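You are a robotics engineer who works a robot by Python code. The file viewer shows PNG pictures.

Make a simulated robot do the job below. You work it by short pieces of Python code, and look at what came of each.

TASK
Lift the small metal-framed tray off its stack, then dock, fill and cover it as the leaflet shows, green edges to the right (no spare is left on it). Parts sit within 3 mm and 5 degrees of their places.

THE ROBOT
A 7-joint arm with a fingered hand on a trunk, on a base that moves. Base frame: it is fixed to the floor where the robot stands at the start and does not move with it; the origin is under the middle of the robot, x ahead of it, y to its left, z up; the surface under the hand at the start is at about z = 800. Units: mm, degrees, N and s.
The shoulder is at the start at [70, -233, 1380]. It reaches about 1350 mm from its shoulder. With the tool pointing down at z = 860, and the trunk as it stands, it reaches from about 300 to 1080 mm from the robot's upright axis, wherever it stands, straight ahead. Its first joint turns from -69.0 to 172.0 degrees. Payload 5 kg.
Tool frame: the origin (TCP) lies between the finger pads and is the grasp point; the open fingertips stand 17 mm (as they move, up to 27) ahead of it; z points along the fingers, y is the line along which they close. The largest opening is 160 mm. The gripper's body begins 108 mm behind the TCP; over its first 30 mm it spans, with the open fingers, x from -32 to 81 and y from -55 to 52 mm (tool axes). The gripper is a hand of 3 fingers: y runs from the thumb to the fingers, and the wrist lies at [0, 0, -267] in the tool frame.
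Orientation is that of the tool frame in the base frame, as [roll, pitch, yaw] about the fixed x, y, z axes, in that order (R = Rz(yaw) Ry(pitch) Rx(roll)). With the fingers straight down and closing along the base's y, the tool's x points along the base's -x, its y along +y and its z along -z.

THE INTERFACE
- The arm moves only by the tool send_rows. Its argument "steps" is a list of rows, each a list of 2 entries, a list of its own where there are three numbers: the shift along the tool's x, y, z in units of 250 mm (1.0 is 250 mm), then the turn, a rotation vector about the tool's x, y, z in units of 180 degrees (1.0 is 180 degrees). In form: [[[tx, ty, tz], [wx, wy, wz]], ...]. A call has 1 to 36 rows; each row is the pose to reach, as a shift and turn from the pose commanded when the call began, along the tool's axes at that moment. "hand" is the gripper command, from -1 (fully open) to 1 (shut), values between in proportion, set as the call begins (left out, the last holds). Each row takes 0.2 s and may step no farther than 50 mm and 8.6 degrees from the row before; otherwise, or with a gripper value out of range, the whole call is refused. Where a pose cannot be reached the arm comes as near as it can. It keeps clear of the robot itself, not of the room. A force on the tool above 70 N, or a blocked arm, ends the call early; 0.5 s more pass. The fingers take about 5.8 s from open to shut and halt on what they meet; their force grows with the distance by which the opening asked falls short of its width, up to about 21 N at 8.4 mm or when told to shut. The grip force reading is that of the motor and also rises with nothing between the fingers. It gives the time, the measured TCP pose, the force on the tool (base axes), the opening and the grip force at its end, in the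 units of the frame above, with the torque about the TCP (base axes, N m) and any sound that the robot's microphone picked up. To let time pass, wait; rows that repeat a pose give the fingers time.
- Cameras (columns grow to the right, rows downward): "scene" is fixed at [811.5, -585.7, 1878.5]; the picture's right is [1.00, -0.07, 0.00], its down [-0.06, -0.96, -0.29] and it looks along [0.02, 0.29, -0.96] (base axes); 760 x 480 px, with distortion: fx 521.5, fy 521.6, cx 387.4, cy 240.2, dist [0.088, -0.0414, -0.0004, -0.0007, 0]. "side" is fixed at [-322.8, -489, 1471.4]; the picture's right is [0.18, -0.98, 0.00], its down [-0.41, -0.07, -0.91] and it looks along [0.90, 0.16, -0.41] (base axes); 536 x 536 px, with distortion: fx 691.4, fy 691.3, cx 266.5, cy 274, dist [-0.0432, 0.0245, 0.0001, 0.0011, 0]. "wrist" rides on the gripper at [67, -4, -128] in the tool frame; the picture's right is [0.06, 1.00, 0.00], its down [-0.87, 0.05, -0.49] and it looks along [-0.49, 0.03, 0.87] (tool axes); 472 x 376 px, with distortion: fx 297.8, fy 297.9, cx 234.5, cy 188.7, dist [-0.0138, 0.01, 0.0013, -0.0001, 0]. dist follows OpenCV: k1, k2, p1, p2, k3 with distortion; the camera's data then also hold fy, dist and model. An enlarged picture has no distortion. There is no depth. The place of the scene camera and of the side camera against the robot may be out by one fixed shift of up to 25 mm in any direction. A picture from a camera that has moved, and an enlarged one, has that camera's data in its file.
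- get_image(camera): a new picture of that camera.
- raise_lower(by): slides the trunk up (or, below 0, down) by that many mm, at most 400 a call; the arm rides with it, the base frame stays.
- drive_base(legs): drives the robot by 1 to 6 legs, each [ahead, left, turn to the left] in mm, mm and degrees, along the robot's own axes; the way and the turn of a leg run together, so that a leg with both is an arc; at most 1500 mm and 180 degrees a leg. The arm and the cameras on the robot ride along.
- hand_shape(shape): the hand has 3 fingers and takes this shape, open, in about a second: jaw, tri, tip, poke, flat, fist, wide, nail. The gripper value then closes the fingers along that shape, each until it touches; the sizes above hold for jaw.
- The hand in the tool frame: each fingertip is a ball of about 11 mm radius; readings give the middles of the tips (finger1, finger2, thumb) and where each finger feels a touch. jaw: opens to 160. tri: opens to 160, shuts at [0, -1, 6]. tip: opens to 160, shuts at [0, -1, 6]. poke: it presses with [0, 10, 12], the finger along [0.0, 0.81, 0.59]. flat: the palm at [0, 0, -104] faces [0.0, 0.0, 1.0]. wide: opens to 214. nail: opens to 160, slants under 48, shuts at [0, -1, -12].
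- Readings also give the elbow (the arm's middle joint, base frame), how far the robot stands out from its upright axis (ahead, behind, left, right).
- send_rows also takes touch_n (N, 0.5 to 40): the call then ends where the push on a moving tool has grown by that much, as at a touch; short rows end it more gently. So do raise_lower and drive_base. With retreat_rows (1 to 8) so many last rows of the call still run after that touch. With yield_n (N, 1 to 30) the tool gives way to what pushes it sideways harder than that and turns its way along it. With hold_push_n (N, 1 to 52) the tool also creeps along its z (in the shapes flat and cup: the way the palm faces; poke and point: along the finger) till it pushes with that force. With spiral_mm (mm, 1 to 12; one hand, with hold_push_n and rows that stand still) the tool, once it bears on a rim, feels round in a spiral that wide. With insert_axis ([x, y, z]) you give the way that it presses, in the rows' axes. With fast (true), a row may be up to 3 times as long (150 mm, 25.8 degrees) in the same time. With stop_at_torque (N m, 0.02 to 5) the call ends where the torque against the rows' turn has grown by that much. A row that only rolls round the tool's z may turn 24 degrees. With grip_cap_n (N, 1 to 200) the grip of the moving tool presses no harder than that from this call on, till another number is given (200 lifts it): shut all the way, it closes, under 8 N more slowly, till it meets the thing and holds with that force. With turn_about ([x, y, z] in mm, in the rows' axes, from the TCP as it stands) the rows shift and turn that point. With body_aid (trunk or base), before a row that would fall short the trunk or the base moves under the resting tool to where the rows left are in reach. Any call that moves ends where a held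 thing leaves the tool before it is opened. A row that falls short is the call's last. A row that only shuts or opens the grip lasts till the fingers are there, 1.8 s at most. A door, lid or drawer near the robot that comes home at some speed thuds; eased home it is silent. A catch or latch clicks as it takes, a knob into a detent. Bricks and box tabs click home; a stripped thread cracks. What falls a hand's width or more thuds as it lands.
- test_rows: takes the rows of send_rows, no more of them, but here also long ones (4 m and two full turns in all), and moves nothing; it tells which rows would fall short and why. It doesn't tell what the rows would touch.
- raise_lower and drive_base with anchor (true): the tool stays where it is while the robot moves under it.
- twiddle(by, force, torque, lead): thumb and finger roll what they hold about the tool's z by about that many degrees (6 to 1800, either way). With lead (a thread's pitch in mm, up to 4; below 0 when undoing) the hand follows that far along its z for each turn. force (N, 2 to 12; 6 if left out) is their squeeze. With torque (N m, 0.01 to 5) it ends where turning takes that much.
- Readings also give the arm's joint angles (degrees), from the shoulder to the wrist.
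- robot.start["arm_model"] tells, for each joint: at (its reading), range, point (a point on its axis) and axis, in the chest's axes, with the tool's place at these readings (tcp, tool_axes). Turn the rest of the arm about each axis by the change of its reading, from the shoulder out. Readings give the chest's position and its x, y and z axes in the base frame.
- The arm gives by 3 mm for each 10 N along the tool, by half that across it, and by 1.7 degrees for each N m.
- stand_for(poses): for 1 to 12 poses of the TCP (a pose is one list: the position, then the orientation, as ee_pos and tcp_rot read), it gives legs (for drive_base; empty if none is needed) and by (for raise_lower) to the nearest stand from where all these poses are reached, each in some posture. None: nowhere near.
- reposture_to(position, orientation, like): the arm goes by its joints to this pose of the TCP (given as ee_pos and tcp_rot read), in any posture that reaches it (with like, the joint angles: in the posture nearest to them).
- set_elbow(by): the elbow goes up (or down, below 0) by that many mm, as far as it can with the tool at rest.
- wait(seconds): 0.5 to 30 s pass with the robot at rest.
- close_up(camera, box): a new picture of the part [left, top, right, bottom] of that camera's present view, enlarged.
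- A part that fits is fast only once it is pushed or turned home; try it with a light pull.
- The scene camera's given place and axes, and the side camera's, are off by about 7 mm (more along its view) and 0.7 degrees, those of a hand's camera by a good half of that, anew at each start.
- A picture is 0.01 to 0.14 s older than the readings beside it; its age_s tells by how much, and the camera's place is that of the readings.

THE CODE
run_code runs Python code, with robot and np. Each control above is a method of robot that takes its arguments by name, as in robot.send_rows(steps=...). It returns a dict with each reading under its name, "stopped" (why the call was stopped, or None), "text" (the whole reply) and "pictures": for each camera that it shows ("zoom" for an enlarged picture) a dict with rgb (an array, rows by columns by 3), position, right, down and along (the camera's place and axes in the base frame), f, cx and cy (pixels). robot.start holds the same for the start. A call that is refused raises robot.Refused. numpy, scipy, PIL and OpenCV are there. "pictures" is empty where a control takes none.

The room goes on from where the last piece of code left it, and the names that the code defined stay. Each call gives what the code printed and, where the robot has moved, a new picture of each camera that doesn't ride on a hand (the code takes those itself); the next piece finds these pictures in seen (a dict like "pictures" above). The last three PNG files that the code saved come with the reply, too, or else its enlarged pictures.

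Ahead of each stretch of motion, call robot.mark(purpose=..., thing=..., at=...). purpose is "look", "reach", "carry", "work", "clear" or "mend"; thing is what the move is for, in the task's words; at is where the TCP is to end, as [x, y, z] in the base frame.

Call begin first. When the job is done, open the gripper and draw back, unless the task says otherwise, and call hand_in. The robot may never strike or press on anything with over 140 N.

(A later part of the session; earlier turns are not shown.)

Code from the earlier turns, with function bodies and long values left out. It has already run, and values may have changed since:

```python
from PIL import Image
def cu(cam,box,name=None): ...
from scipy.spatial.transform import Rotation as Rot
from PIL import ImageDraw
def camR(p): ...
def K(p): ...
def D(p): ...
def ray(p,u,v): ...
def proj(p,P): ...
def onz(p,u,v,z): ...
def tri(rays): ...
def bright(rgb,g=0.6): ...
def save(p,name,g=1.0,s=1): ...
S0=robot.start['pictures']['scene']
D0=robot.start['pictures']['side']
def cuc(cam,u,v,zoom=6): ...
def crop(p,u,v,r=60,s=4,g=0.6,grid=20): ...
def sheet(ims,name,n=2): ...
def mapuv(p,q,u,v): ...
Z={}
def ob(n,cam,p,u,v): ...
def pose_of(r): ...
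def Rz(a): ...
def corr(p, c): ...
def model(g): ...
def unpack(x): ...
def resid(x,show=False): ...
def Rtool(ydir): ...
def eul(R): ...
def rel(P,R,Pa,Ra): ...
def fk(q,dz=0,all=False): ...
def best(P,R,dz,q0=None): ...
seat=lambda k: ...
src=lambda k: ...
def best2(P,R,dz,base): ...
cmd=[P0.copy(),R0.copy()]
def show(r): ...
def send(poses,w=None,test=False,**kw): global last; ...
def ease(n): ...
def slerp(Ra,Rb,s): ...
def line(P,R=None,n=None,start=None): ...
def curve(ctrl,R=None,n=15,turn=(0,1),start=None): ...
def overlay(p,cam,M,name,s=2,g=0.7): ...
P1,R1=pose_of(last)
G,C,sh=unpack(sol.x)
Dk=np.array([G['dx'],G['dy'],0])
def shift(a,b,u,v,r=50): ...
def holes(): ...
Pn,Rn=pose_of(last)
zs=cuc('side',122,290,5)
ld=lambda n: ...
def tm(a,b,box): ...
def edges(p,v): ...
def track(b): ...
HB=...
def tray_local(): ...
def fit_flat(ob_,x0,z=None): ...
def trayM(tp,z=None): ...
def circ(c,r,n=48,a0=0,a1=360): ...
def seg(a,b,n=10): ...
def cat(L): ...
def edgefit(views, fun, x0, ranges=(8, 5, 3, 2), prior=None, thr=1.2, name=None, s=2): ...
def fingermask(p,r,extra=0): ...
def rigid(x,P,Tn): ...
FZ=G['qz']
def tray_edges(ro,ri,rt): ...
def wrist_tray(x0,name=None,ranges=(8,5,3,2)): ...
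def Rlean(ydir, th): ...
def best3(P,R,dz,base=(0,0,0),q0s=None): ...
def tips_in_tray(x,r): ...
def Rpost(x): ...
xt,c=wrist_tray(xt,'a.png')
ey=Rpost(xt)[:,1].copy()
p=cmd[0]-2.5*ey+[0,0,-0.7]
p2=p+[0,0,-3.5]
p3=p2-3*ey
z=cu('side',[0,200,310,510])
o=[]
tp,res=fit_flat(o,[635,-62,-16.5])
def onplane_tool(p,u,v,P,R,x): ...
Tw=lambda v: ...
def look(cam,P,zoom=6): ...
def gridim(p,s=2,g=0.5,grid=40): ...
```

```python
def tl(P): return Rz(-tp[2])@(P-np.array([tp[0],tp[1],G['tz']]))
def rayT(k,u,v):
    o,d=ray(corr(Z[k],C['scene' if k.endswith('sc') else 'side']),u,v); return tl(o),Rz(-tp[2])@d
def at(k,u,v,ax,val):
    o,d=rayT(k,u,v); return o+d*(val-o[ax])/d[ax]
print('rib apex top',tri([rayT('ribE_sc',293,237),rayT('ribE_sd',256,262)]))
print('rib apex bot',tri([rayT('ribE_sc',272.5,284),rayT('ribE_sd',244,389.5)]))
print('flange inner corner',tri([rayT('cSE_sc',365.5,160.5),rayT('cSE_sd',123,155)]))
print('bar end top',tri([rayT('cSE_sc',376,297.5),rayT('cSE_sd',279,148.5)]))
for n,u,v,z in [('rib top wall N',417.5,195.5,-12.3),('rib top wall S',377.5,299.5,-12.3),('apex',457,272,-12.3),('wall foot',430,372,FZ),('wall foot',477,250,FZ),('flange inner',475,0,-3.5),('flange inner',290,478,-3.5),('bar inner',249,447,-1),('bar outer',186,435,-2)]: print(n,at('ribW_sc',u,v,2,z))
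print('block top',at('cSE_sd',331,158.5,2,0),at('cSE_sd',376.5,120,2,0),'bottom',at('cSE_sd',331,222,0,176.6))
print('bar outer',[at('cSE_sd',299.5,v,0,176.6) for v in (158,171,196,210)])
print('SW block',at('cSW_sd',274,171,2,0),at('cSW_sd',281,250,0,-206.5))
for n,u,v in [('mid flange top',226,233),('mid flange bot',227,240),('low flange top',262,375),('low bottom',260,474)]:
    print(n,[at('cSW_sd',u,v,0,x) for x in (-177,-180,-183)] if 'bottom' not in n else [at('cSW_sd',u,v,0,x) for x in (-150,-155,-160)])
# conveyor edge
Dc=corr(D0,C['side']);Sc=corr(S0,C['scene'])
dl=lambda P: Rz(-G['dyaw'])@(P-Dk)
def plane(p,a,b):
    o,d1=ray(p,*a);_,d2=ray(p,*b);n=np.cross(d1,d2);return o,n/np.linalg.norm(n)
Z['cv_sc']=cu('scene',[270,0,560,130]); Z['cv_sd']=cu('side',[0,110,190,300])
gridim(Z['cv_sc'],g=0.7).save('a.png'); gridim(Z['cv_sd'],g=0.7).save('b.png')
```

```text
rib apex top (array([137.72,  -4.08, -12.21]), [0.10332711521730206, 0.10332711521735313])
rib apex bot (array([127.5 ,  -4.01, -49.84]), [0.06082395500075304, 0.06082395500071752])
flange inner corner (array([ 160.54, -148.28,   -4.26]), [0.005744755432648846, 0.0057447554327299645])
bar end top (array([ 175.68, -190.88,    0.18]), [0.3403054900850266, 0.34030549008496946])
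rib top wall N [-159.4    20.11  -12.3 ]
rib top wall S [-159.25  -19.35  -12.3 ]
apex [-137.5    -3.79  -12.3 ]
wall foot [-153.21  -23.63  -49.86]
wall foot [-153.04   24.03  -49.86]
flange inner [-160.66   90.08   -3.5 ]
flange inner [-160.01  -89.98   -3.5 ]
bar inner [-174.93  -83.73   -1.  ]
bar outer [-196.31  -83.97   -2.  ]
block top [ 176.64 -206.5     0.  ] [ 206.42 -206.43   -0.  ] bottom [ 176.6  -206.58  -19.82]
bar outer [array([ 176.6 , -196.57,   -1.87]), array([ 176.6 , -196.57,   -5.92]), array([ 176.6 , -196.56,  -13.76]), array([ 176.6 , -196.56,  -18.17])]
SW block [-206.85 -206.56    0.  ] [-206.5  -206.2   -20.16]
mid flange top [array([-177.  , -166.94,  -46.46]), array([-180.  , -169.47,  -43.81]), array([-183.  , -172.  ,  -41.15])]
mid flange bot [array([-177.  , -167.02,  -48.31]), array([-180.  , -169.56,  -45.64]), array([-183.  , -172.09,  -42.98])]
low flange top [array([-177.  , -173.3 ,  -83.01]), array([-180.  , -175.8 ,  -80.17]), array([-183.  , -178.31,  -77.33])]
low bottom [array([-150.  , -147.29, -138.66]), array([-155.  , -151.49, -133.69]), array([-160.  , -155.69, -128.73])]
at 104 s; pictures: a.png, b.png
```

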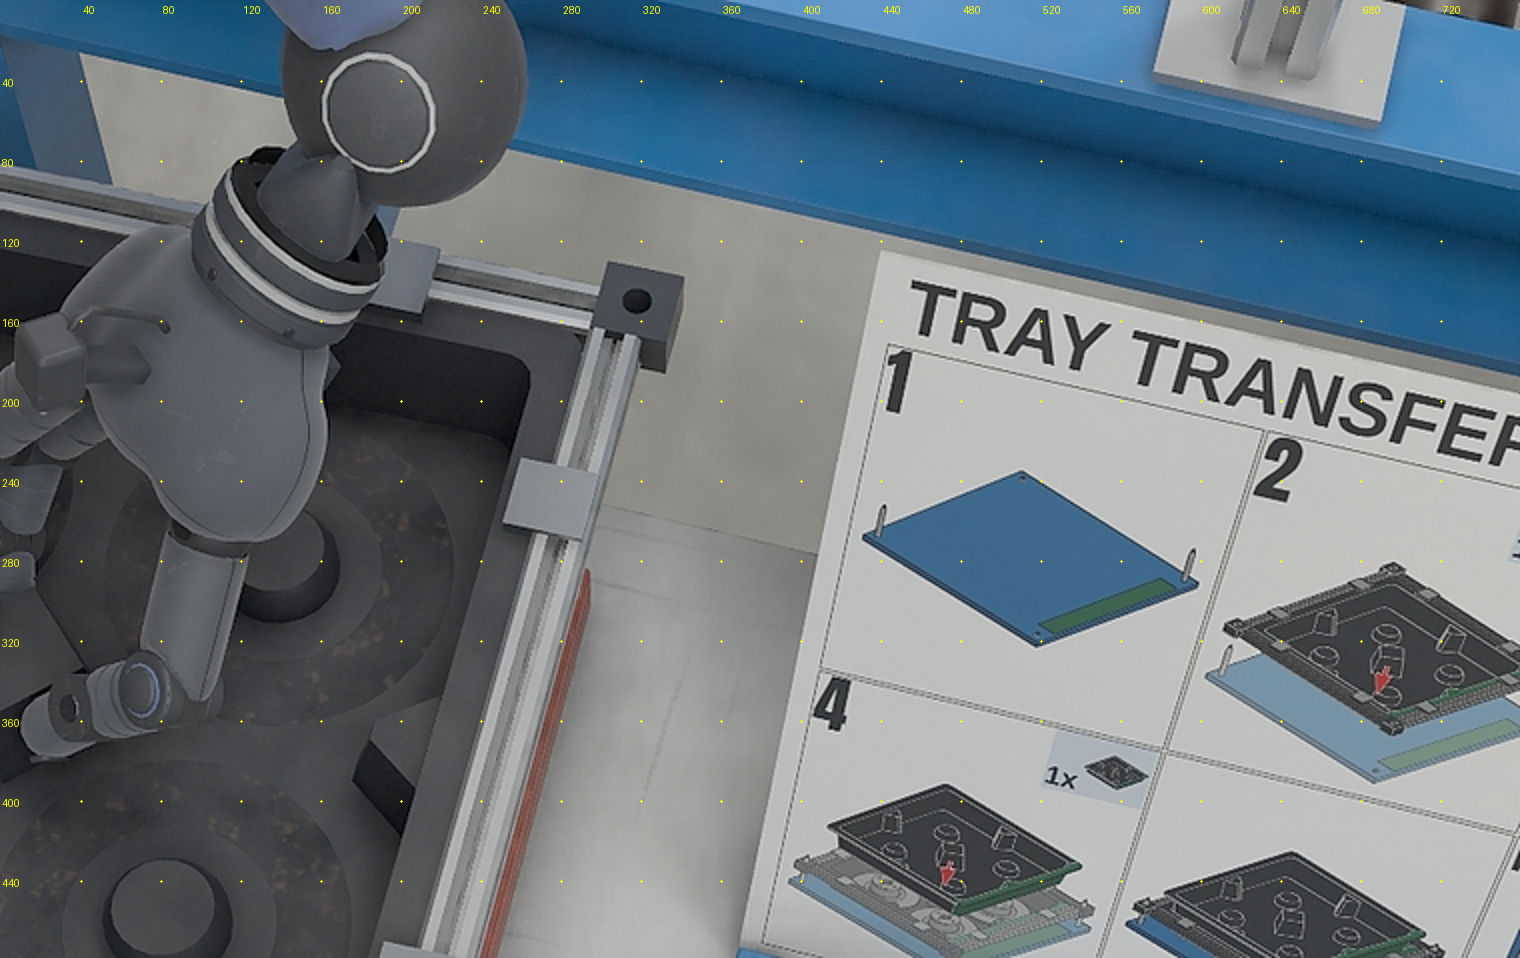

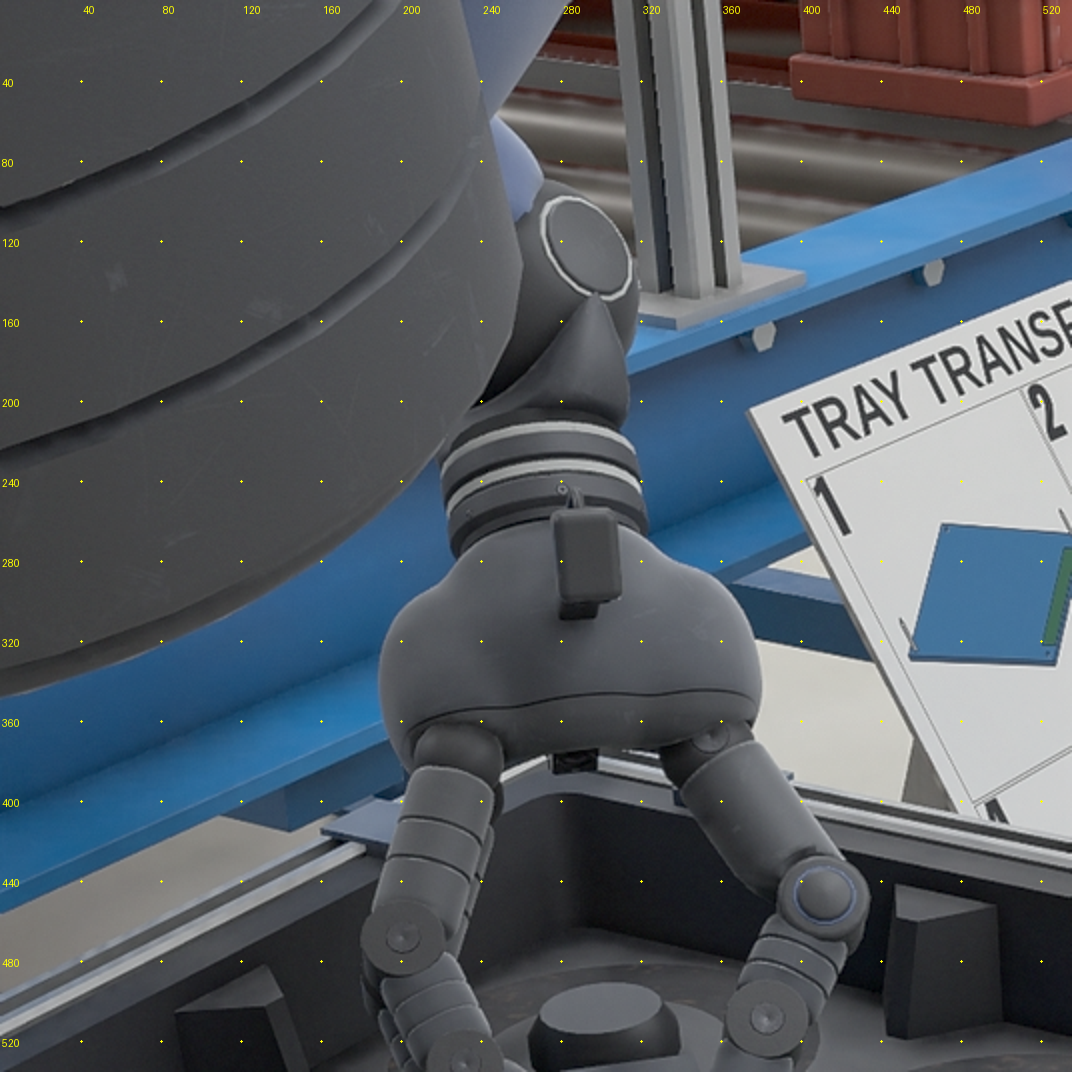

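```python
def Ry(a): return Rot.from_euler('y',a,degrees=True).as_matrix()
RHO=52
def Rgrip(rho): # tool axes in the tray frame, gripping its west side
    r=np.radians(rho); z=np.array([np.sin(r),0,-np.cos(r)]); y=np.array([-np.cos(r),0,-np.sin(r)]); return np.c_[np.cross(y,z),y,z]
Rgt=Rgrip(RHO); Pgt=np.array([-160,0,-15.])-Rgt@[0,-0.5,5.4]
def tray_pose(anchor_local,anchor_world,yaw,tilt):
    R=Rz(yaw)@Ry(tilt); return np.array(anchor_world)-R@np.array(anchor_local,float),R
def hand_of(TP): return TP[0]+TP[1]@Pgt,TP[1]@Rgt
Dw=lambda v: np.array([G['dx'],G['dy'],G['dz']])+Rz(G['dyaw'])@np.array(v,float)
yD=G['dyaw']+90
KP=[(f'st{a}',hand_of(tray_pose([157.5,0,-43.6],Tw([157.5,0,-43.6]),tp[2],a))) for a in (0,20,40,60,80)]
KP+=[('up',hand_of(tray_pose([157.5,0,-43.6],Tw([185,-20,0]),tp[2],80))),
     ('mid',hand_of(tray_pose([206.5,0,-20],Dw([-170,90,115]),tp[2]+40,80))),
     ('over',hand_of(tray_pose([206.5,0,-20],Dw([22,140,90]),yD,80)))]
KP+=[(f'd{a}',hand_of(tray_pose([206.5,0,-20],Dw([22,140,0]),yD,a))) for a in (80,55,33)]
KP+=[(f'd{a}',hand_of(tray_pose([156,0,-53],Dw([22,y,0]),yD,a))) for a,y in ((15,125),(0,130))]
def chain(KP,dz,base,q0=None):
    out=[];q=q0
    for n,(P,R) in KP:
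        m,q=best3(P,R,dz,base,None if q is None else [q]); out.append((n,m,q))
    return out
for n,(P,R) in KP: print(n,P,'wrist',P-267*R[:,2])
for base in [(0,0,0),(-100,0,0),(-60,-150,0),(0,-305,45),(0,-250,20)]:
    for dz in (0,160):
        o=chain(KP,dz,base,[110,30,-120,130,-60,-40,20]); print(base,dz,[round(m) for n,m,q in o])
for n,m,q in chain(KP,160,(0,0,0),[110,30,-120,130,-60,-40,20]): print(n,round(m),q.round(0))
```

```text
st0 [478.3  -18.24 956.02] wrist [ 276.76   42.17 1120.4 ]
st20 [ 507.23  -26.91 1064.27] wrist [ 371.7    13.71 1290.7 ]
st40 [ 569.89  -45.7  1155.66] wrist [ 516.71  -29.76 1416.82]
st60 [ 658.7   -72.32 1219.17] wrist [ 694.3   -82.99 1483.57]
st80 [ 762.97 -103.58 1247.13] wrist [ 883.04 -139.57 1482.88]
up [ 783.57 -130.63 1290.73] wrist [ 903.64 -166.63 1526.48]
mid [ 854.07 -284.29 1294.54] wrist [ 969.19 -234.68 1530.28]
over [1086.39 -328.17 1269.54] wrist [1125.56 -209.1  1505.28]
d80 [1086.39 -328.17 1179.54] wrist [1125.56 -209.1  1415.28]
d55 [1039.6  -470.39 1121.24] wrist [1043.97 -457.11 1387.87]
d33 [1008.18 -565.89 1021.48] wrist [ 981.01 -648.47 1273.93]
d15 [1005.94 -572.7   935.24] wrist [ 955.72 -725.34 1148.47]
d0 [1000.78 -588.39  853.66] wrist [ 935.03 -788.25 1018.05]
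(0, 0, 0) 0 [-99, -1, 11, 22, 10, 3, -99, -99, -99, 3, 17, 21, -99]
(0, 0, 0) 160 [-99, 7, 13, 23, 16, 12, -99, -99, -99, 11, 18, 8, -99]
(-100, 0, 0) 0 [-3, 9, 23, 20, -99, -99, -99, -99, -99, -99, -99, -99, -99]
(-100, 0, 0) 160 [-99, 13, 22, 22, 6, -1, -99, -99, -99, -99, -99, -99, -99]
(-60, -150, 0) 0 [-99, 11, 27, 24, 6, -3, -99, -99, -99, -99, 20, 29, 21]
(-60, -150, 0) 160 [-99, 7, 25, 25, 14, 10, -99, -99, -99, -99, 18, 13, -99]
(0, -305, 45) 0 [4, 8, 11, 14, 9, 5, -99, -99, -99, -4, 30, 44, 46]
(0, -305, 45) 160 [-2, 9, 13, 18, 16, 12, -5, -99, -5, 8, 33, 54, 59]
(0, -250, 20) 0 [-99, 12, 19, 24, 17, 13, -99, -99, -99, 9, 23, 39, 46]
(0, -250, 20) 160 [-99, 8, 21, 25, 21, 19, 0, -99, -99, 15, 31, 42, 48]
st0 -99 [  88.  -34. -153.  125.  -94.  -34.  105.]
st20 7 [ 108.  -12. -136.  137.  -73.  -32.   74.]
st40 13 [ 115.   17. -124.  131.  -62.   -8.   35.]
st60 23 [ 117.   25. -124.  113.  -60.   23.   11.]
st80 16 [ 114.   18. -131.   83.  -67.   54.  -14.]
up 12 [ 118.   17. -135.   80.  -70.   59.  -21.]
mid -99 [ 116.    8. -151.   62.  -88.   57.  -88.]
over -99 [  98.   -2. -154.   19.  -84.   39. -146.]
d80 -99 [  93.   -2. -155.   18.  -79.   38. -142.]
d55 11 [  93.   17. -136.   25.  -72.   39. -149.]
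d33 18 [  85.   30. -129.   25.  -53.   52. -150.]
d15 8 [  70.   30. -133.   10.   -0.   74. -112.]
d0 -99 [  61.   32. -115.    8.    0.   69. -120.]
at 104 s; pictures: none, as the robot has not moved
```

```python
KP=[(f'st{a}',hand_of(tray_pose([157.5,0,-43.6],Tw([157.5,0,-43.6]),tp[2],a))) for a in (0,20,45,80)]
KP=[('pre',(KP[0][1][0]+Rz(tp[2])@[-45,0,5],KP[0][1][1]))]+KP
KP+=[('up',hand_of(tray_pose([157.5,0,-43.6],Tw([185,-20,-10]),tp[2],80))),
     ('mid',hand_of(tray_pose([206.5,0,-20],Dw([-110,30,95]),tp[2]+40,80))),
     ('over',hand_of(tray_pose([206.5,0,-20],Dw([22,20,60]),yD,80)))]
KP+=[(f'd{a}',hand_of(tray_pose([206.5,0,-20],Dw([22,y,0]),yD,a))) for a,y in ((80,20),(50,20),(33,80))]
KP+=[(f'd{a}',hand_of(tray_pose([156,0,-53],Dw([22,y,0]),yD,a))) for a,y in ((0,130),)]
K2=[('c0',(Dw([199,-199,48]),Rtool(296.8))),('c1',(Dw([170,-170,135]),Rtool(296.8)@Rot.from_euler('x',0,degrees=True).as_matrix()))]
K3=[('sSW',(Tw([-77,-77,-60]),Rtool(118))),('sSWh',(Tw([-77,-77,20]),Rtool(118))),('sNW',(Tw([-77,77,-60]),Rtool(118))),('sNE',(Tw([77,77,20]),Rtool(118))),('NE',(Dw([77,77,35]),Rtool(118))),('NEh',(Dw([77,77,130]),Rtool(118))),('SE',(Dw([77,-77,35]),Rtool(118)))]
def tabdist(b):
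    v=Rz(18.2)@(np.array([b[0],b[1],0])-[295,-395,0]); return np.hypot(min(v[0],0),min(v[1],0))
print([n for n,_ in KP+K2+K3])
for base in [(0,-305,45),(-20,-360,45),(-20,-360,60),(-25,-420,45),(-25,-420,60),(-25,-420,75),(-10,-500,60),(-10,-500,75),(30,-580,75)]:
    for dz in (0,70):
        o=chain(KP,dz,base,[90,0,-110,130,-60,-60,80]); o2=chain(K2,dz,base,[85,65,-125,50,-60,20,-165]); o3=chain(K3,dz,base,[100,10,-120,130,-60,0,100])
        print(base,dz,round(tabdist(base)),[round(m) for n,m,q in o],[round(m) for n,m,q in o2],[round(m) for n,m,q in o3],o2[0][2].round(0))
```

```text
['pre', 'st0', 'st20', 'st45', 'st80', 'up', 'mid', 'over', 'd80', 'd50', 'd33', 'd0', 'c0', 'c1', 'sSW', 'sSWh', 'sNW', 'sNE', 'NE', 'NEh', 'SE']
(0, -305, 45) 0 308 [1, 4, 8, 14, 9, 5, -99, -99, -99, 27, 37, 50] [-3, -99] [11, 7, 22, 19, 20, 15, 20] [  96.   66. -149.   39.  -52.   40. -175.]
(0, -305, 45) 70 308 [0, 2, 11, 14, 12, 8, -99, -99, -99, 32, 41, 55] [2, -3] [15, 10, 23, 20, 24, 19, 25] [  84.   64. -144.   34.  -44.   43. -170.]
(-20, -360, 45) 0 317 [1, 4, 13, 17, 11, 7, -99, -99, -99, -99, 33, 52] [-1, -4] [17, 14, 22, 19, 20, 15, 20] [  93.   62. -147.   36.  -52.   42. -173.]
(-20, -360, 45) 70 317 [1, 2, 12, 18, 14, 10, -99, -99, -99, -4, 30, 58] [3, 0] [21, 16, 24, 21, 23, 19, 25] [  82.   59. -143.   30.  -45.   46. -169.]
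(-20, -360, 60) 0 317 [3, 1, 8, 9, -1, -6, -99, -99, -99, -99, 28, 21] [-99, -99] [10, 6, 20, 14, 20, 11, 17] [  99.   81. -149.   37.  -55.   39. -179.]
(-20, -360, 60) 70 317 [1, -1, 7, 10, 2, -3, -99, -99, -99, 30, 31, 15] [3, -99] [14, 10, 22, 17, 25, 17, 27] [  80.   79. -141.   36.  -42.   44. -169.]
(-25, -420, 45) 0 321 [0, 3, 13, 18, 13, 9, -99, -99, -99, -5, 28, 40] [1, 0] [22, 20, 23, 20, 20, 15, 20] [  93.   59. -145.   37.  -54.   40. -171.]
(-25, -420, 45) 70 321 [0, 2, 12, 19, 16, 13, -99, -99, -99, 1, 22, 59] [5, 2] [23, 21, 24, 21, 23, 18, 24] [  83.   56. -142.   30.  -47.   44. -167.]
(-25, -420, 60) 0 321 [3, 1, 9, 11, 3, -1, -99, -99, -99, -99, 31, 25] [-4, -99] [16, 12, 21, 16, 20, 13, 18] [ 101.   80. -147.   40.  -57.   35. -176.]
(-25, -420, 60) 70 321 [1, 0, 8, 12, 7, 2, -99, -99, -99, 30, 33, 31] [4, -5] [20, 15, 22, 19, 25, 18, 26] [  83.   77. -140.   38.  -45.   41. -168.]
(-25, -420, 75) 0 321 [0, -2, 3, -2, -99, -99, -99, -99, -99, -99, -99, 15] [33, 37] [10, 4, 16, 7, 18, 31, 43] [   6.   99.  -89.   50.  -10.   49. -139.]
(-25, -420, 75) 70 321 [-1, -2, 3, 0, 27, 24, 14, 18, 21, 21, 23, 12] [41, 42] [14, 9, 20, 12, 29, 32, 48] [ -16.   93.  -74.   44.   -0.   49. -131.]
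(-10, -500, 60) 0 323 [3, 2, 10, 13, 9, 4, -99, -99, -99, -99, 33, 45] [0, -3] [20, 18, 22, 18, 20, 14, 18] [ 104.   80. -142.   48.  -61.   27. -172.]
(-10, -500, 60) 70 323 [1, 1, 9, 15, 12, 8, -99, -99, -99, 31, 35, 40] [6, 1] [22, 20, 23, 20, 24, 18, 26] [  88.   77. -138.   45.  -50.   32. -166.]
(-10, -500, 75) 0 323 [0, -1, 5, 4, -8, -99, -99, -99, -99, -99, 18, 14] [43, 34] [15, 10, 18, 11, 19, 5, 24] [ -20.  104.  -68.   58.   -2.   45. -128.]
(-10, -500, 75) 70 323 [0, -1, 5, 6, -5, -99, -99, -99, -99, -99, 23, 13] [26, 38] [19, 14, 21, 15, 27, 15, 36] [  -1.   95.  -72.   51.  -23.   42. -146.]
(30, -580, 75) 0 323 [0, 0, 6, 8, 1, -4, -99, -99, -99, -99, 17, 16] [39, 33] [18, 15, 20, 14, 18, 7, 29] [ -17.  108.  -62.   69.  -13.   37. -131.]
(30, -580, 75) 70 323 [0, -1, 7, 10, 5, 0, -99, -99, -99, -99, 21, 21] [39, 37] [21, 17, 22, 18, 26, 16, 33] [ -25.  102.  -52.   64.  -15.   36. -133.]
at 104 s; pictures: none, as the robot has not moved
```

```python
def hand_at(TP,rho,w,ball=(-168.5,0,-27)):
    R=TP[1]@Rgrip(rho); return TP[0]+TP[1]@np.array(ball,float)-R@[0,w/2+11,6],R
def build(r0=45,rg=85,ys=60):
    st=lambda a: tray_pose([157.5,0,-43.6],Tw([157.5,0,-43.6]),tp[2],a)
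    KP=[('pre',hand_at(st(0),r0,42,(-215,0,-32))),('st0',hand_at(st(0),r0,42,(-172,0,-32))),('st20',hand_at(st(20),r0+20,42))]
    KP+=[(f'st{a}',hand_at(st(a),rg,8)) for a in (40,60,82)]
    KP+=[('up',hand_at(tray_pose([157.5,0,-43.6],Tw([185,-20,-20]),tp[2],84),rg,8)),
     ('mid',hand_at(tray_pose([206.5,0,-20],Dw([-110,50,90]),tp[2]+40,84),rg,8)),
     ('over',hand_at(tray_pose([206.5,0,-20],Dw([22,ys,50]),yD,84),rg,8))]
    KP+=[(f'd{a}',hand_at(tray_pose([206.5,0,-20],Dw([22,y,0]),yD,a),rg,8)) for a,y in ((84,ys),(55,ys),(33,130))]
    KP+=[(f'd{a}',hand_at(tray_pose([156,0,-53],Dw([22,y,0]),yD,a),rg,8)) for a,y in ((15,110),(0,130),)]
    return KP
KP=build()
print([n for n,_ in KP+K2+K3])
for base in [(0,0,0),(-60,-150,0),(-40,-250,15),(0,-305,30),(0,-305,45),(-40,-400,20),(-25,-420,35),(-100,-300,30)]:
    for dz in (0,80,160):
        o=chain(KP,dz,base,[90,0,-110,130,-60,-60,80]); o2=chain(K2,dz,base,[85,65,-125,50,-60,20,-165]); o3=chain(K3,dz,base,[100,10,-120,130,-60,0,100])
        print(base,dz,round(tabdist(base)),[round(m) for n,m,q in o],[round(m) for n,m,q in o2],[round(m) for n,m,q in o3],o[0][2].round(0))
```

```text
['pre', 'st0', 'st20', 'st40', 'st60', 'st82', 'up', 'mid', 'over', 'd84', 'd55', 'd33', 'd15', 'd0', 'c0', 'c1', 'sSW', 'sSWh', 'sNW', 'sNE', 'NE', 'NEh', 'SE']
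(0, 0, 0) 0 404 [-99, -4, -3, -1, 15, 20, 17, 10, -99, -99, 16, 25, -99, -99] [-99, -99] [15, 12, 25, 24, -99, -99, -99] [ 110.  -31. -131.  144.  -89.  -22.  103.]
(0, 0, 0) 80 404 [-99, -99, 0, 0, 14, 20, 19, 13, -99, 2, 19, 25, -99, -99] [-99, -99] [20, 15, 24, 24, -99, -99, -99] [  99.  -32. -140.  137.  -91.  -29.  104.]
(0, 0, 0) 160 404 [-99, -99, -2, 4, 14, 22, 20, 15, 4, 7, 21, 9, -99, -99] [-99, -99] [24, 20, 25, 24, -99, -99, -99] [  89.  -32. -148.  129.  -92.  -34.  102.]
(-60, -150, 0) 0 414 [-99, -3, 2, 9, 24, 21, 18, 11, -99, -99, 22, 34, 20, -99] [-99, -99] [25, 26, 22, 24, -99, -99, -99] [ 111.  -29. -123.  125.  -87.  -17.   82.]
(-60, -150, 0) 80 414 [-99, -5, 0, 6, 23, 22, 20, 14, -99, -99, 25, 32, -99, -99] [-99, -99] [25, 25, 22, 24, -99, -99, -99] [ 101.  -31. -130.  119.  -89.  -24.   82.]
(-60, -150, 0) 160 414 [-99, -5, -2, 4, 22, 22, 21, 16, -99, -99, 27, 24, -99, -99] [-99, -99] [25, 24, 22, 23, -99, -99, -99] [  91.  -31. -137.  112.  -90.  -30.   81.]
(-40, -250, 15) 0 364 [-5, -2, 3, 9, 20, 19, 17, 11, -99, 5, 26, 45, 55, 37] [-99, -99] [24, 22, 25, 23, -99, -99, 5] [ 112.  -28. -125.  120.  -85.   -8.   86.]
(-40, -250, 15) 80 364 [-6, -3, 1, 7, 20, 20, 19, 13, 7, 10, 30, 44, 48, 8] [-99, -99] [24, 24, 25, 24, -99, -99, -99] [ 102.  -29. -131.  115.  -87.  -14.   87.]
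(-40, -250, 15) 160 364 [-6, -3, 0, 5, 19, 21, 20, 16, 11, 13, 33, 44, 36, -99] [-99, -99] [25, 24, 25, 24, -99, -99, -99] [  92.  -29. -137.  108.  -88.  -20.   86.]
(0, -305, 30) 0 308 [-1, 1, 6, 12, 17, 16, 14, 6, 5, 7, 18, 50, 62, 53] [-1, -1] [18, 15, 24, 22, 19, 16, 21] [ 113.  -24. -129.  121.  -83.   -0.   94.]
(0, -305, 30) 80 308 [-3, 0, 4, 10, 16, 17, 16, 9, 8, 11, 25, 50, 65, 46] [-1, 1] [23, 18, 25, 23, 21, 19, 24] [ 103.  -26. -134.  116.  -84.   -6.   95.]
(0, -305, 30) 160 308 [-3, 0, 3, 8, 16, 19, 17, 12, 12, 14, 32, 51, 58, 29] [-99, 3] [24, 23, 25, 24, 4, 22, 28] [  94.  -26. -140.  109.  -85.  -12.   94.]
(0, -305, 45) 0 308 [6, 7, 9, 7, 10, 8, 5, -6, -3, -1, 34, 38, 26, 27] [-3, -99] [11, 7, 22, 19, 20, 15, 20] [ 115.  -17. -137.  129.  -76.    2.  104.]
(0, -305, 45) 80 308 [5, 4, 7, 7, 11, 10, 8, -3, 1, 3, 40, 43, 25, 44] [2, -2] [16, 11, 23, 21, 25, 19, 26] [ 105.  -17. -141.  123.  -79.   -4.  105.]
(0, -305, 45) 160 308 [2, 1, 4, 5, 11, 12, 10, 0, 5, 8, 35, 49, 23, 27] [8, 2] [22, 16, 25, 23, 29, 24, 31] [  95.  -17. -145.  116.  -81.   -9.  104.]
(-40, -400, 20) 0 335 [-7, -4, 0, 4, 20, 19, 17, 12, -99, 5, 28, 50, 57, 54] [-99, -99] [25, 26, 21, 23, -99, -99, 16] [ 109.  -30. -124.  102.  -87.   -3.   75.]
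(-40, -400, 20) 80 335 [-99, -5, -2, 3, 19, 20, 19, 14, 7, 10, 32, 51, 57, 42] [-99, -99] [25, 25, 20, 23, -99, -99, 4] [  99.  -30. -128.   97.  -89.  -10.   75.]
(-40, -400, 20) 160 335 [-99, -5, -3, 1, 19, 21, 20, 16, 12, 13, 35, 50, 53, 18] [-99, -99] [25, 25, 20, 23, -99, -99, -99] [  90.  -31. -133.   90.  -89.  -16.   73.]
(-25, -420, 35) 0 321 [0, 3, 6, 11, 15, 15, 14, 7, 4, 7, 21, 55, 62, 62] [1, 2] [24, 23, 24, 22, 11, 14, 21] [ 113.  -23. -132.  108.  -81.    3.   83.]
(-25, -420, 35) 80 321 [-1, 2, 5, 10, 15, 17, 16, 10, 8, 11, 27, 56, 66, 53] [1, 4] [24, 23, 25, 23, 1, 13, 24] [ 104.  -24. -135.  103.  -83.   -2.   84.]
(-25, -420, 35) 160 321 [-1, 2, 4, 8, 15, 18, 17, 12, 12, 14, 34, 56, 63, 39] [-99, 6] [25, 24, 26, 24, -99, 3, 27] [  94.  -24. -139.   96.  -84.   -8.   83.]
(-100, -300, 30) 0 406 [5, 8, 11, 11, 15, 13, 11, 5, -99, -99, 21, 45, 55, 34] [-99, -99] [22, 21, 24, 21, -99, -99, 1] [ 115.  -18. -136.  119.  -77.   -5.   85.]
(-100, -300, 30) 80 406 [4, 6, 9, 9, 15, 15, 14, 8, 3, 6, 26, 47, 47, -99] [-99, -99] [23, 22, 24, 22, -99, -99, -99] [ 105.  -19. -140.  114.  -79.  -11.   86.]
(-100, -300, 30) 160 406 [3, 4, 6, 7, 15, 17, 16, 11, 8, 11, 32, 49, 33, -99] [-99, -99] [25, 23, 25, 24, -99, -99, -99] [  96.  -19. -143.  107.  -81.  -16.   85.]
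at 104 s; pictures: none, as the robot has not moved
```

```python
RG=81
BALL=(-173.5,0,-28)
def st_low(a,bx): return tray_pose([156,0,-53],Tw([bx,0,-53]),tp[2],a)
def st_high(a,d=(0,0,0)): return tray_pose([185,0,-20],Tw(np.array([179,0,-45.3])+d),tp[2],a)
def build(r0=46,ys=90):
    KP=[('pre',hand_at(st_low(0,156),r0,48,(-213,0,-31.5))),('st0',hand_at(st_low(0,156),r0,48,(-173,0,-31.5))),('st20',hand_at(st_low(20,150),r0+20,22,BALL))]
    KP+=[(f'st{a}',hand_at(st_high(a),RG,9,BALL)) for a in (38,60,93)]
    KP+=[('up',hand_at(st_high(93,(40,-40,10)),RG,9,BALL)),
     ('mid',hand_at(tray_pose([206.5,0,-20],Dw([-110,70,100]),tp[2]+40,93),RG,9,BALL)),
     ('over',hand_at(tray_pose([206.5,0,-20],Dw([25,ys,40]),yD,93),RG,9,BALL))]
    KP+=[(f'd{a}',hand_at(tray_pose([206.5,0,-20],Dw([25,y,0]),yD,a),RG,9,BALL)) for a,y in ((92,ys),(60,ys),(33,ys))]
    KP+=[('d20',hand_at(tray_pose([156,0,-53],Dw([25,131,0]),yD,20),RG,9,BALL)),('d0',hand_at(tray_pose([156,0,-53],Dw([25,131,0]),yD,0),58,34,BALL))]
    return KP
K2=[('c0',(Dw([-152,152,48]),Rtool(116.8))),('c1',(Dw([-170,170,135]),Rtool(116.8)@Rot.from_euler('x',-11,degrees=True).as_matrix()))]
print([n for n,_ in build()+K2+K3])
for ys in (30,):
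  KP=build(46,ys)
  for base in [(0,-305,32),(0,-305,38),(20,-240,32),(20,-240,38),(-10,-240,34),(35,-190,35)]:
    for dz in (60,160):
        o=chain(KP,dz,base,[90,0,-110,130,-60,-60,80]); o2=chain(K2,dz,base,[95,65,-125,80,-60,20,0]); o3=chain(K3,dz,base,[100,10,-120,130,-60,0,100])
        print(base,dz,round(tabdist(base)),[round(m) for n,m,q in o],[round(m) for n,m,q in o2],[round(m) for n,m,q in o3],o[8][2].round(0))
print('plate corners',dl(onz(corr(Z['sc_boltSE'],C['scene']),434,321,G['dz'])),dl(onz(corr(Z['sc_boltNW'],C['scene']),341,181,G['dz'])),dl(onz(corr(Z['sc_pinSW'],C['scene']),315.5,278,G['dz'])))
print('table SE',dl(onz(Sc,589,446,803)),'leaf TL',dl(tri([ray(corr(Z['cv_sc'],C['scene']),440.5,126),ray(corr(Z['cv_sd'],C['side']),375.5,205)])[0]))
print('leaf foot',dl(onz(corr(Z['sc_boltNW'],C['scene']),343,178,G['dz'])))
```

```text
['pre', 'st0', 'st20', 'st38', 'st60', 'st93', 'up', 'mid', 'over', 'd92', 'd60', 'd33', 'd20', 'd0', 'c0', 'c1', 'sSW', 'sSWh', 'sNW', 'sNE', 'NE', 'NEh', 'SE']
(0, -305, 32) 60 308 [-2, 1, 4, 11, 17, 14, 11, -1, -1, 2, 14, 43, 59, 58] [24, 26] [20, 16, 24, 23, 22, 18, 24] [ 118.   32. -146.   52.  -85.   37. -122.]
(0, -305, 32) 160 308 [-2, 0, 2, 8, 17, 17, 15, 4, 4, 6, 22, 49, 60, 56] [27, 29] [24, 22, 25, 24, 9, 22, 28] [ 111.   34. -141.   54.  -80.   31. -117.]
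(0, -305, 38) 60 308 [1, 4, 7, 12, 15, 11, 8, -2, -2, 1, 6, 33, 55, 62] [24, 25] [17, 13, 24, 21, 23, 19, 24] [ 122.   41. -147.   58.  -86.   33. -120.]
(0, -305, 38) 160 308 [1, 2, 5, 9, 15, 15, 12, 3, 3, 6, 18, 32, 61, 57] [28, 29] [24, 19, 25, 24, 23, 23, 29] [ 114.   44. -142.   59.  -81.   27. -116.]
(20, -240, 32) 60 310 [-2, 0, 4, 6, 12, 12, 9, -1, 0, 2, 10, 37, 53, 60] [24, 25] [14, 9, 24, 22, 23, 19, 24] [ 122.   39. -146.   61.  -84.   32. -121.]
(20, -240, 32) 160 310 [-3, 0, 1, 8, 12, 15, 13, 4, 4, 6, 19, 49, 62, 53] [28, 29] [21, 15, 25, 24, 26, 23, 29] [ 115.   42. -141.   63.  -80.   27. -117.]
(20, -240, 38) 60 310 [0, 3, 6, 3, 9, 9, 6, -4, -2, 0, 35, 42, 53, 58] [23, 24] [11, 6, 23, 21, 24, 19, 24] [ 127.   48. -147.   65.  -86.   28. -120.]
(20, -240, 38) 160 310 [0, 1, 5, 7, 9, 13, 10, 1, 2, 5, 32, 49, 59, 54] [28, 29] [19, 12, 24, 23, 28, 23, 30] [ 118.   51. -142.   66.  -82.   23. -116.]
(-10, -240, 34) 60 338 [1, 4, 7, 7, 14, 11, 8, -3, -2, 1, 9, 37, 49, 60] [24, 25] [15, 11, 23, 21, 22, 18, 24] [ 120.   39. -147.   54.  -86.   33. -126.]
(-10, -240, 34) 160 338 [0, 1, 5, 8, 14, 14, 11, 2, 3, 6, 19, 51, 59, 48] [28, 29] [23, 17, 25, 23, 12, 22, 29] [ 113.   42. -142.   56.  -81.   28. -121.]
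(35, -190, 35) 60 311 [-2, 1, 2, -2, 5, 9, 5, -4, -2, 0, 27, 43, 54, 61] [24, 24] [8, 3, 22, 21, 23, 19, 24] [ 128.   48. -147.   67.  -86.   27. -121.]
(35, -190, 35) 160 311 [-2, 0, 2, 3, 5, 12, 9, 1, 3, 5, 29, 51, 62, 51] [29, 29] [16, 9, 24, 23, 28, 24, 30] [ 119.   51. -142.   69.  -81.   22. -117.]
plate corners [ 209.37 -209.01  812.73] [-209.27  208.53  812.73] [-208.84 -209.68  812.73]
table SE [ 242.  -222.1  803. ] leaf TL [-209.05  359.88 1064.79]
leaf foot [-208.86  209.86  812.73]
at 104 s; pictures: none, as the robot has not moved
```

```python
base=(-5,-320,38)
Ppre,Rpre=hand_at(st_low(0,156),44,48,(-213,0,-31.5))
robot.mark(purpose='mend',thing='small metal-framed tray',at=[float(a) for a in Ppre])
r=send(line(cmd[0]+[-0.6,1,1.2],n=3),w=52)
r=robot.raise_lower(by=150); last=r; cmd[0],cmd[1]=pose_of(r); show(r)
Pi,Ri=hand_at(st_low(0,156),32,48,(-205,0,90))
B=Rz(base[2]); Pl=B.T@(Pi-[base[0],base[1],0]); Rl=B.T@Ri
rows=line(Pl,Rl,n=14); print(Pl); send(rows,test=True)
```

```text
t 106.6 stop None | pos [637.3 -64.7 950.3] rot [-179.9, -42.5, -152.0] ydir 118.07 | F [-0.3, 0.6, 1.0] M [-0.03, 0.03, -0.01] | w 52.4 gf 0.0
   cmd [637.2  -65.53 951.85] tips [[14.9, 36.1, 5.5], [-14.7, 36.4, 7.1], [-0.8, -38.0, 4.4]] q [106.2, -0.8, -138.8, 86.0, -75.7, 52.2, 38.9] chest z 1380.6
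    {"joints allow a turn about the tool's z of": [130.0, -210.0]}
t 109.0 stop None | pos [ 636.9  -64.9 1098.7] rot [-179.8, -42.4, -152.0] ydir 118.13 | F [0.3, -0.3, 0.1] M [-0.01, -0.01, 0.03] | w 52.4 gf 0.0
   cmd [ 636.9  -64.9 1098.7] tips [[14.9, 36.1, 5.5], [-14.7, 36.4, 7.1], [-0.8, -38.0, 4.4]] q [106.3, -0.6, -138.7, 86.4, -75.6, 52.1, 39.3] chest z 1529.1
[ 558.57  -48.39 1081.72]
14 every row is in reach
fingertips at the last pose, as now bent (base frame): [[531.0, -34.0, 1058.0], [555.0, -17.0, 1057.0], [579.0, -77.0, 1098.0]]
at 109 s; pictures: scene, side
```

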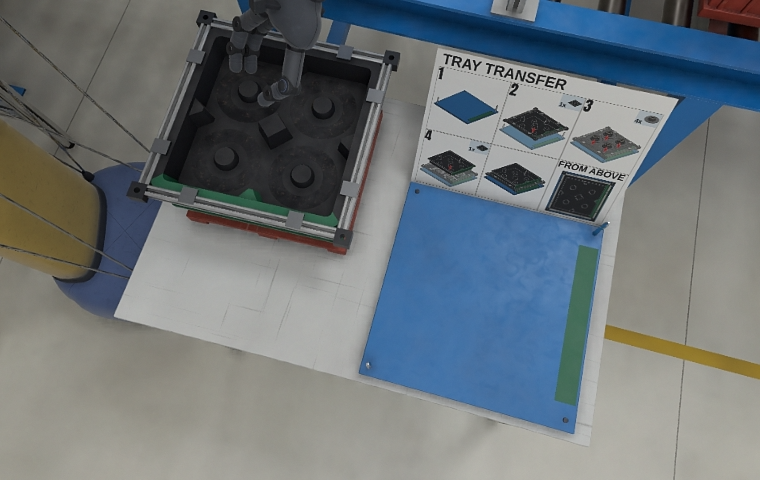

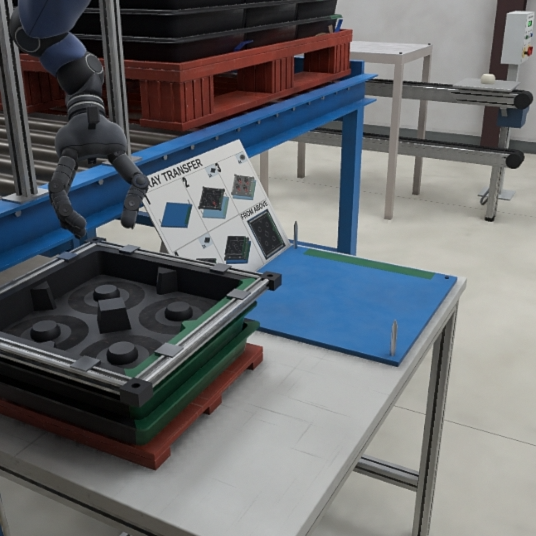

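```python
print('post2',dl(onz(Dc,18,193,1064)))
Z['ref_side']=cu('side',[0,200,310,510]); Z['ref_scene']=cu('scene',[100,0,440,270])
r=send(rows,w=48)
r=robot.drive_base(legs=[[-110.9,-306.5,38]]); last=r; cmd[0],cmd[1]=pose_of(r); show(r); print(r['robot x, y, heading'],r['elbow'])
xt=np.array([tp[0],tp[1],G['tz'],0,0,tp[2]])
xt,c=wrist_tray(xt,'a.png',ranges=(12,8,5,3,2))
```

```text
post2 [-367.75  510.24 1064.  ]
t 112.1 stop None | pos [ 558.4  -47.  1084. ] rot [-147.7, 0.2, -144.5] ydir 125.37 | F [0.6, 0.3, 0.9] M [-0.04, -0.01, -0.05] | w 48.1 gf 0.0
   cmd [ 558.57  -48.39 1081.72] tips [[14.2, 34.3, 5.3], [-15.0, 35.0, 6.1], [0.1, -36.8, 5.1]] q [111.9, -8.5, -132.2, 125.5, -73.2, -5.7, 90.9] chest z 1531.5
    {"joints allow a turn about the tool's z of": [80.0, -250.0]}
t 114.6 stop None | pos [ 466.5  -22.8 1083.2] rot [-147.6, 0.0, -106.8] ydir 163.2 | F [0.1, 0.1, 0.0] M [0.0, 0.0, 0.02] | w 48.1 gf 0.1
   cmd [ 466.5  -22.8 1083.2] tips [[14.2, 34.3, 5.3], [-15.0, 35.0, 6.1], [0.1, -36.8, 5.1]] q [111.9, -8.7, -132.2, 125.3, -73.3, -5.5, 90.9] chest z 1531.1
[-7.1, -329.6, 37.5] [540.5, -59.7, 1712.0]
   tray [634.52 -65.03 968.69  -0.01   0.24 -16.61] (320, 0.98, 0.03) floor centre in tool [ -8.12 -57.87 231.39]
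at 115 s; pictures: scene, side, a.png
```

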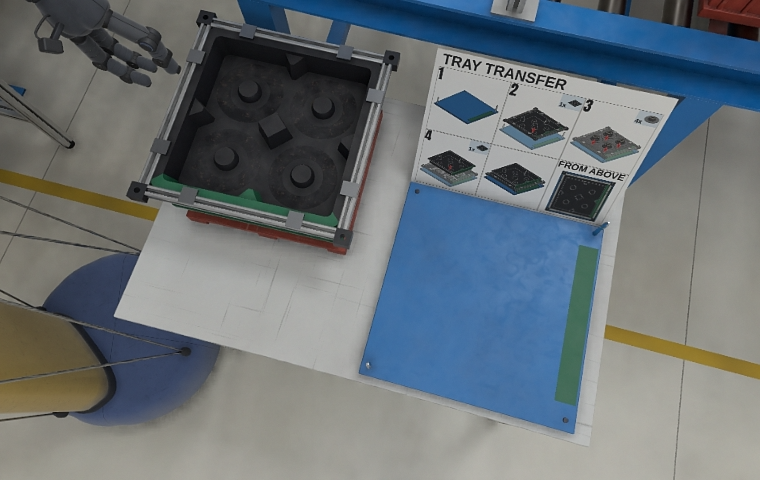

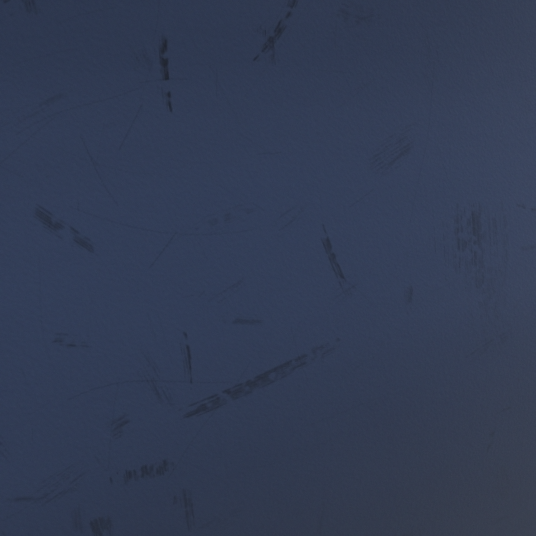

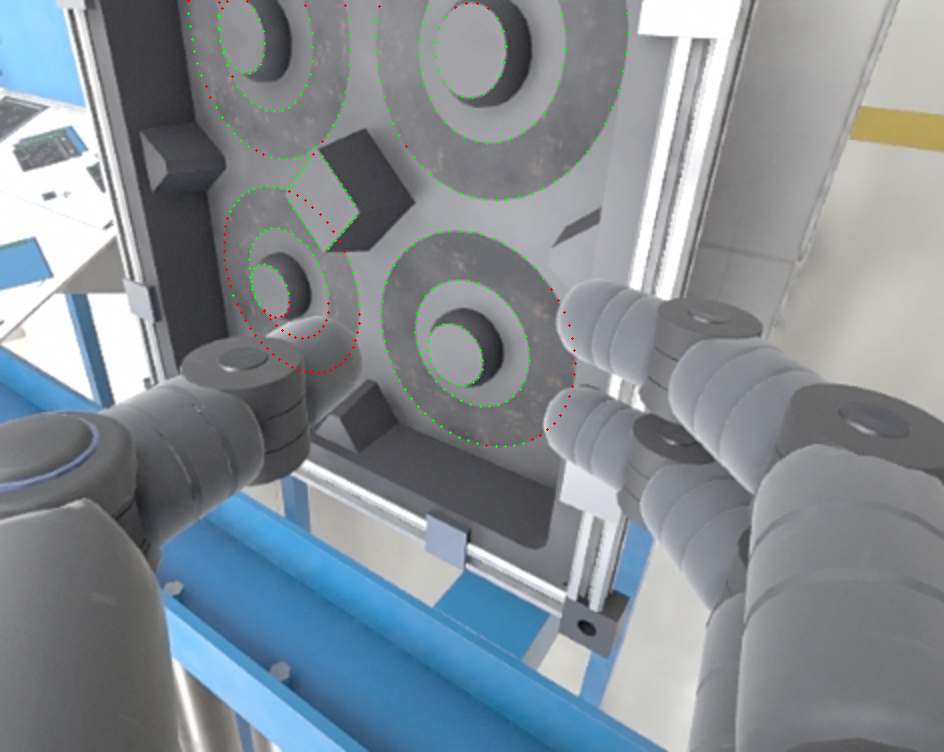

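```python
base=(-7.3,-329.3,37.3)
for r0,ys in ((46,30),(46,90)):
    KP=build(r0,ys); print([n for n,_ in KP]); send([p for n,p in KP],test=True)
for n,m,q in chain(build(46,60),151,base,[105,-15,-138,120,-78,-10,95]):
    e=Rz(base[2])@fk(q,151,True)[2][3]+[base[0],base[1],0]; print(n,round(m),q.round(0),e.round(0),round(np.linalg.norm(e-S0['position'])))
```

```text
['pre', 'st0', 'st20', 'st38', 'st60', 'st93', 'up', 'mid', 'over', 'd92', 'd60', 'd33', 'd20', 'd0']
14 every row is in reach
fingertips at the last pose, as now bent (base frame): [[1016.0, -604.0, 830.0], [987.0, -595.0, 829.0], [1013.0, -565.0, 890.0]]
['pre', 'st0', 'st20', 'st38', 'st60', 'st93', 'up', 'mid', 'over', 'd92', 'd60', 'd33', 'd20', 'd0']
14 every row is in reach
fingertips at the last pose, as now bent (base frame): [[1016.0, -604.0, 830.0], [987.0, -595.0, 829.0], [1013.0, -565.0, 890.0]]
pre 1 [  97.  -22. -142.  110.  -83.   -8.   97.] [ 452.   24. 1559.] 776
st0 3 [  97.  -19. -144.  111.  -81.  -11.   94.] [ 481.    8. 1565.] 748
st20 5 [ 110.  -18. -140.  120.  -79.   -5.   94.] [ 472.  -10. 1682.] 696
st38 10 [ 120.  -11. -137.  125.  -74.   -2.   87.] [ 497.  -73. 1780.] 610
st60 15 [ 126.   22. -132.  123.  -68.    3.   55.] [ 651. -349. 1827.] 291
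st93 15 [ 122.   42. -131.   92.  -69.   35.   10.] [ 708. -525. 1743.] 181
up 13 [ 125.   45. -133.   90.  -71.   35.    4.] [ 703. -558. 1744.] 175
mid 3 [ 122.   41. -143.   70.  -81.   39.  -59.] [ 709. -518. 1741.] 184
over 3 [ 111.   36. -143.   51.  -81.   33. -118.] [ 734. -451. 1671.] 260
d92 5 [ 109.   38. -140.   53.  -79.   30. -116.] [ 739. -469. 1651.] 266
d60 21 [ 110.   83. -120.   83.  -63.   15. -122.] [ 608. -848. 1550.] 467
d33 53 [  46.   94.  -87.   79.   -8.   40. -117.] [ 528. -922. 1536.] 558
d20 64 [  26.   83.  -73.   71.   14.   43. -107.] [ 568. -880. 1445.] 578
d0 58 [  25.   76.  -76.   60.   16.   45. -109.] [ 578. -850. 1378.] 613
at 115 s; pictures: scene, side
```

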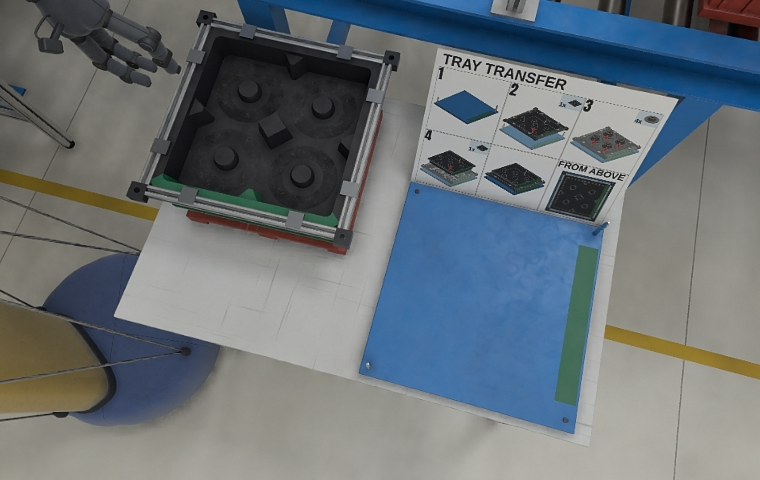

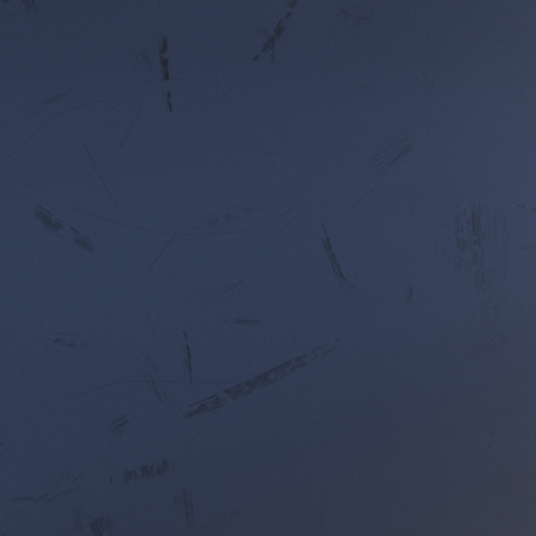

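```python
tp_scene=tp.copy(); tp=np.array([635.2,-65.2,-16.67])
R0H=46
Ppre,Rpre=hand_at(st_low(0,156),R0H,48,(-215,0,-31.5))
Pv,_=hand_at(st_low(0,156),R0H,48,(-232,0,-10))
robot.mark(purpose='reach',thing='small metal-framed tray',at=[float(a) for a in hand_at(st_low(0,156),R0H,48,(-173,0,-31.5))[0]])
r=send(curve([Pv,Ppre],Rpre,n=11,turn=(0,0.8)))
def tips_tray(x,r):
    P,R=pose_of(r); Rt=Rot.from_euler('xyz',x[3:6],degrees=True).as_matrix()
    f=lambda L:np.array([Rt.T@(P+R@np.array(t,float)-x[:3]) for t in L if t is not None and len(t)==3])
    Rr=Rt.T@R
    print('   tips in tray',f(r['fingertips']).round(1).tolist(),'touch',f(r.get('touch',[])).round(1).tolist(),'rho',round(np.degrees(np.arctan2(Rr[0,2],-Rr[2,2])),1),'tool x',Rr[:,0])
    return f(r['fingertips'])
xt,c=wrist_tray(xt,'a.png'); tt=tips_tray(xt,r)
save(look('scene',Tw([-190,0,-10]),4),'b.png',0.6,2)
```

```text
t 117.1 stop None | pos [444.8  -9.8 986.7] rot [-134.5, 0.0, -106.4] ydir 163.6 | F [0.0, 0.1, -0.7] M [-0.04, 0.0, 0.01] | w 48.1 gf 0.1
   cmd [448.39  -9.26 965.93] tips [[14.2, 34.3, 5.3], [-15.0, 35.0, 6.1], [0.1, -36.8, 5.1]] q [98.3, -22.5, -139.6, 113.2, -83.7, -7.1, 98.5] chest z 1530.7
    {'out of reach, approached as far as the arm can': "row 9 (row 9: the arm would meet the robot's body; short by 10.0 mm and 0.0 degrees)", "joints allow a turn about the tool's z of": [70.0, -10.0]}
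   tray [636.39 -65.14 967.29   0.61  -0.72 -16.06] (204, 0.75, 0.37) floor centre in tool [ -1.54 -90.81 191.23]
   tips in tray [[-219.9, -14.0, -5.8], [-219.6, 15.2, -7.2], [-169.4, 0.4, 44.2]] touch [] rho 44.8 tool x [-0.01 -1.    0.01]
at 117 s; pictures: scene, side, a.png, b.png
```

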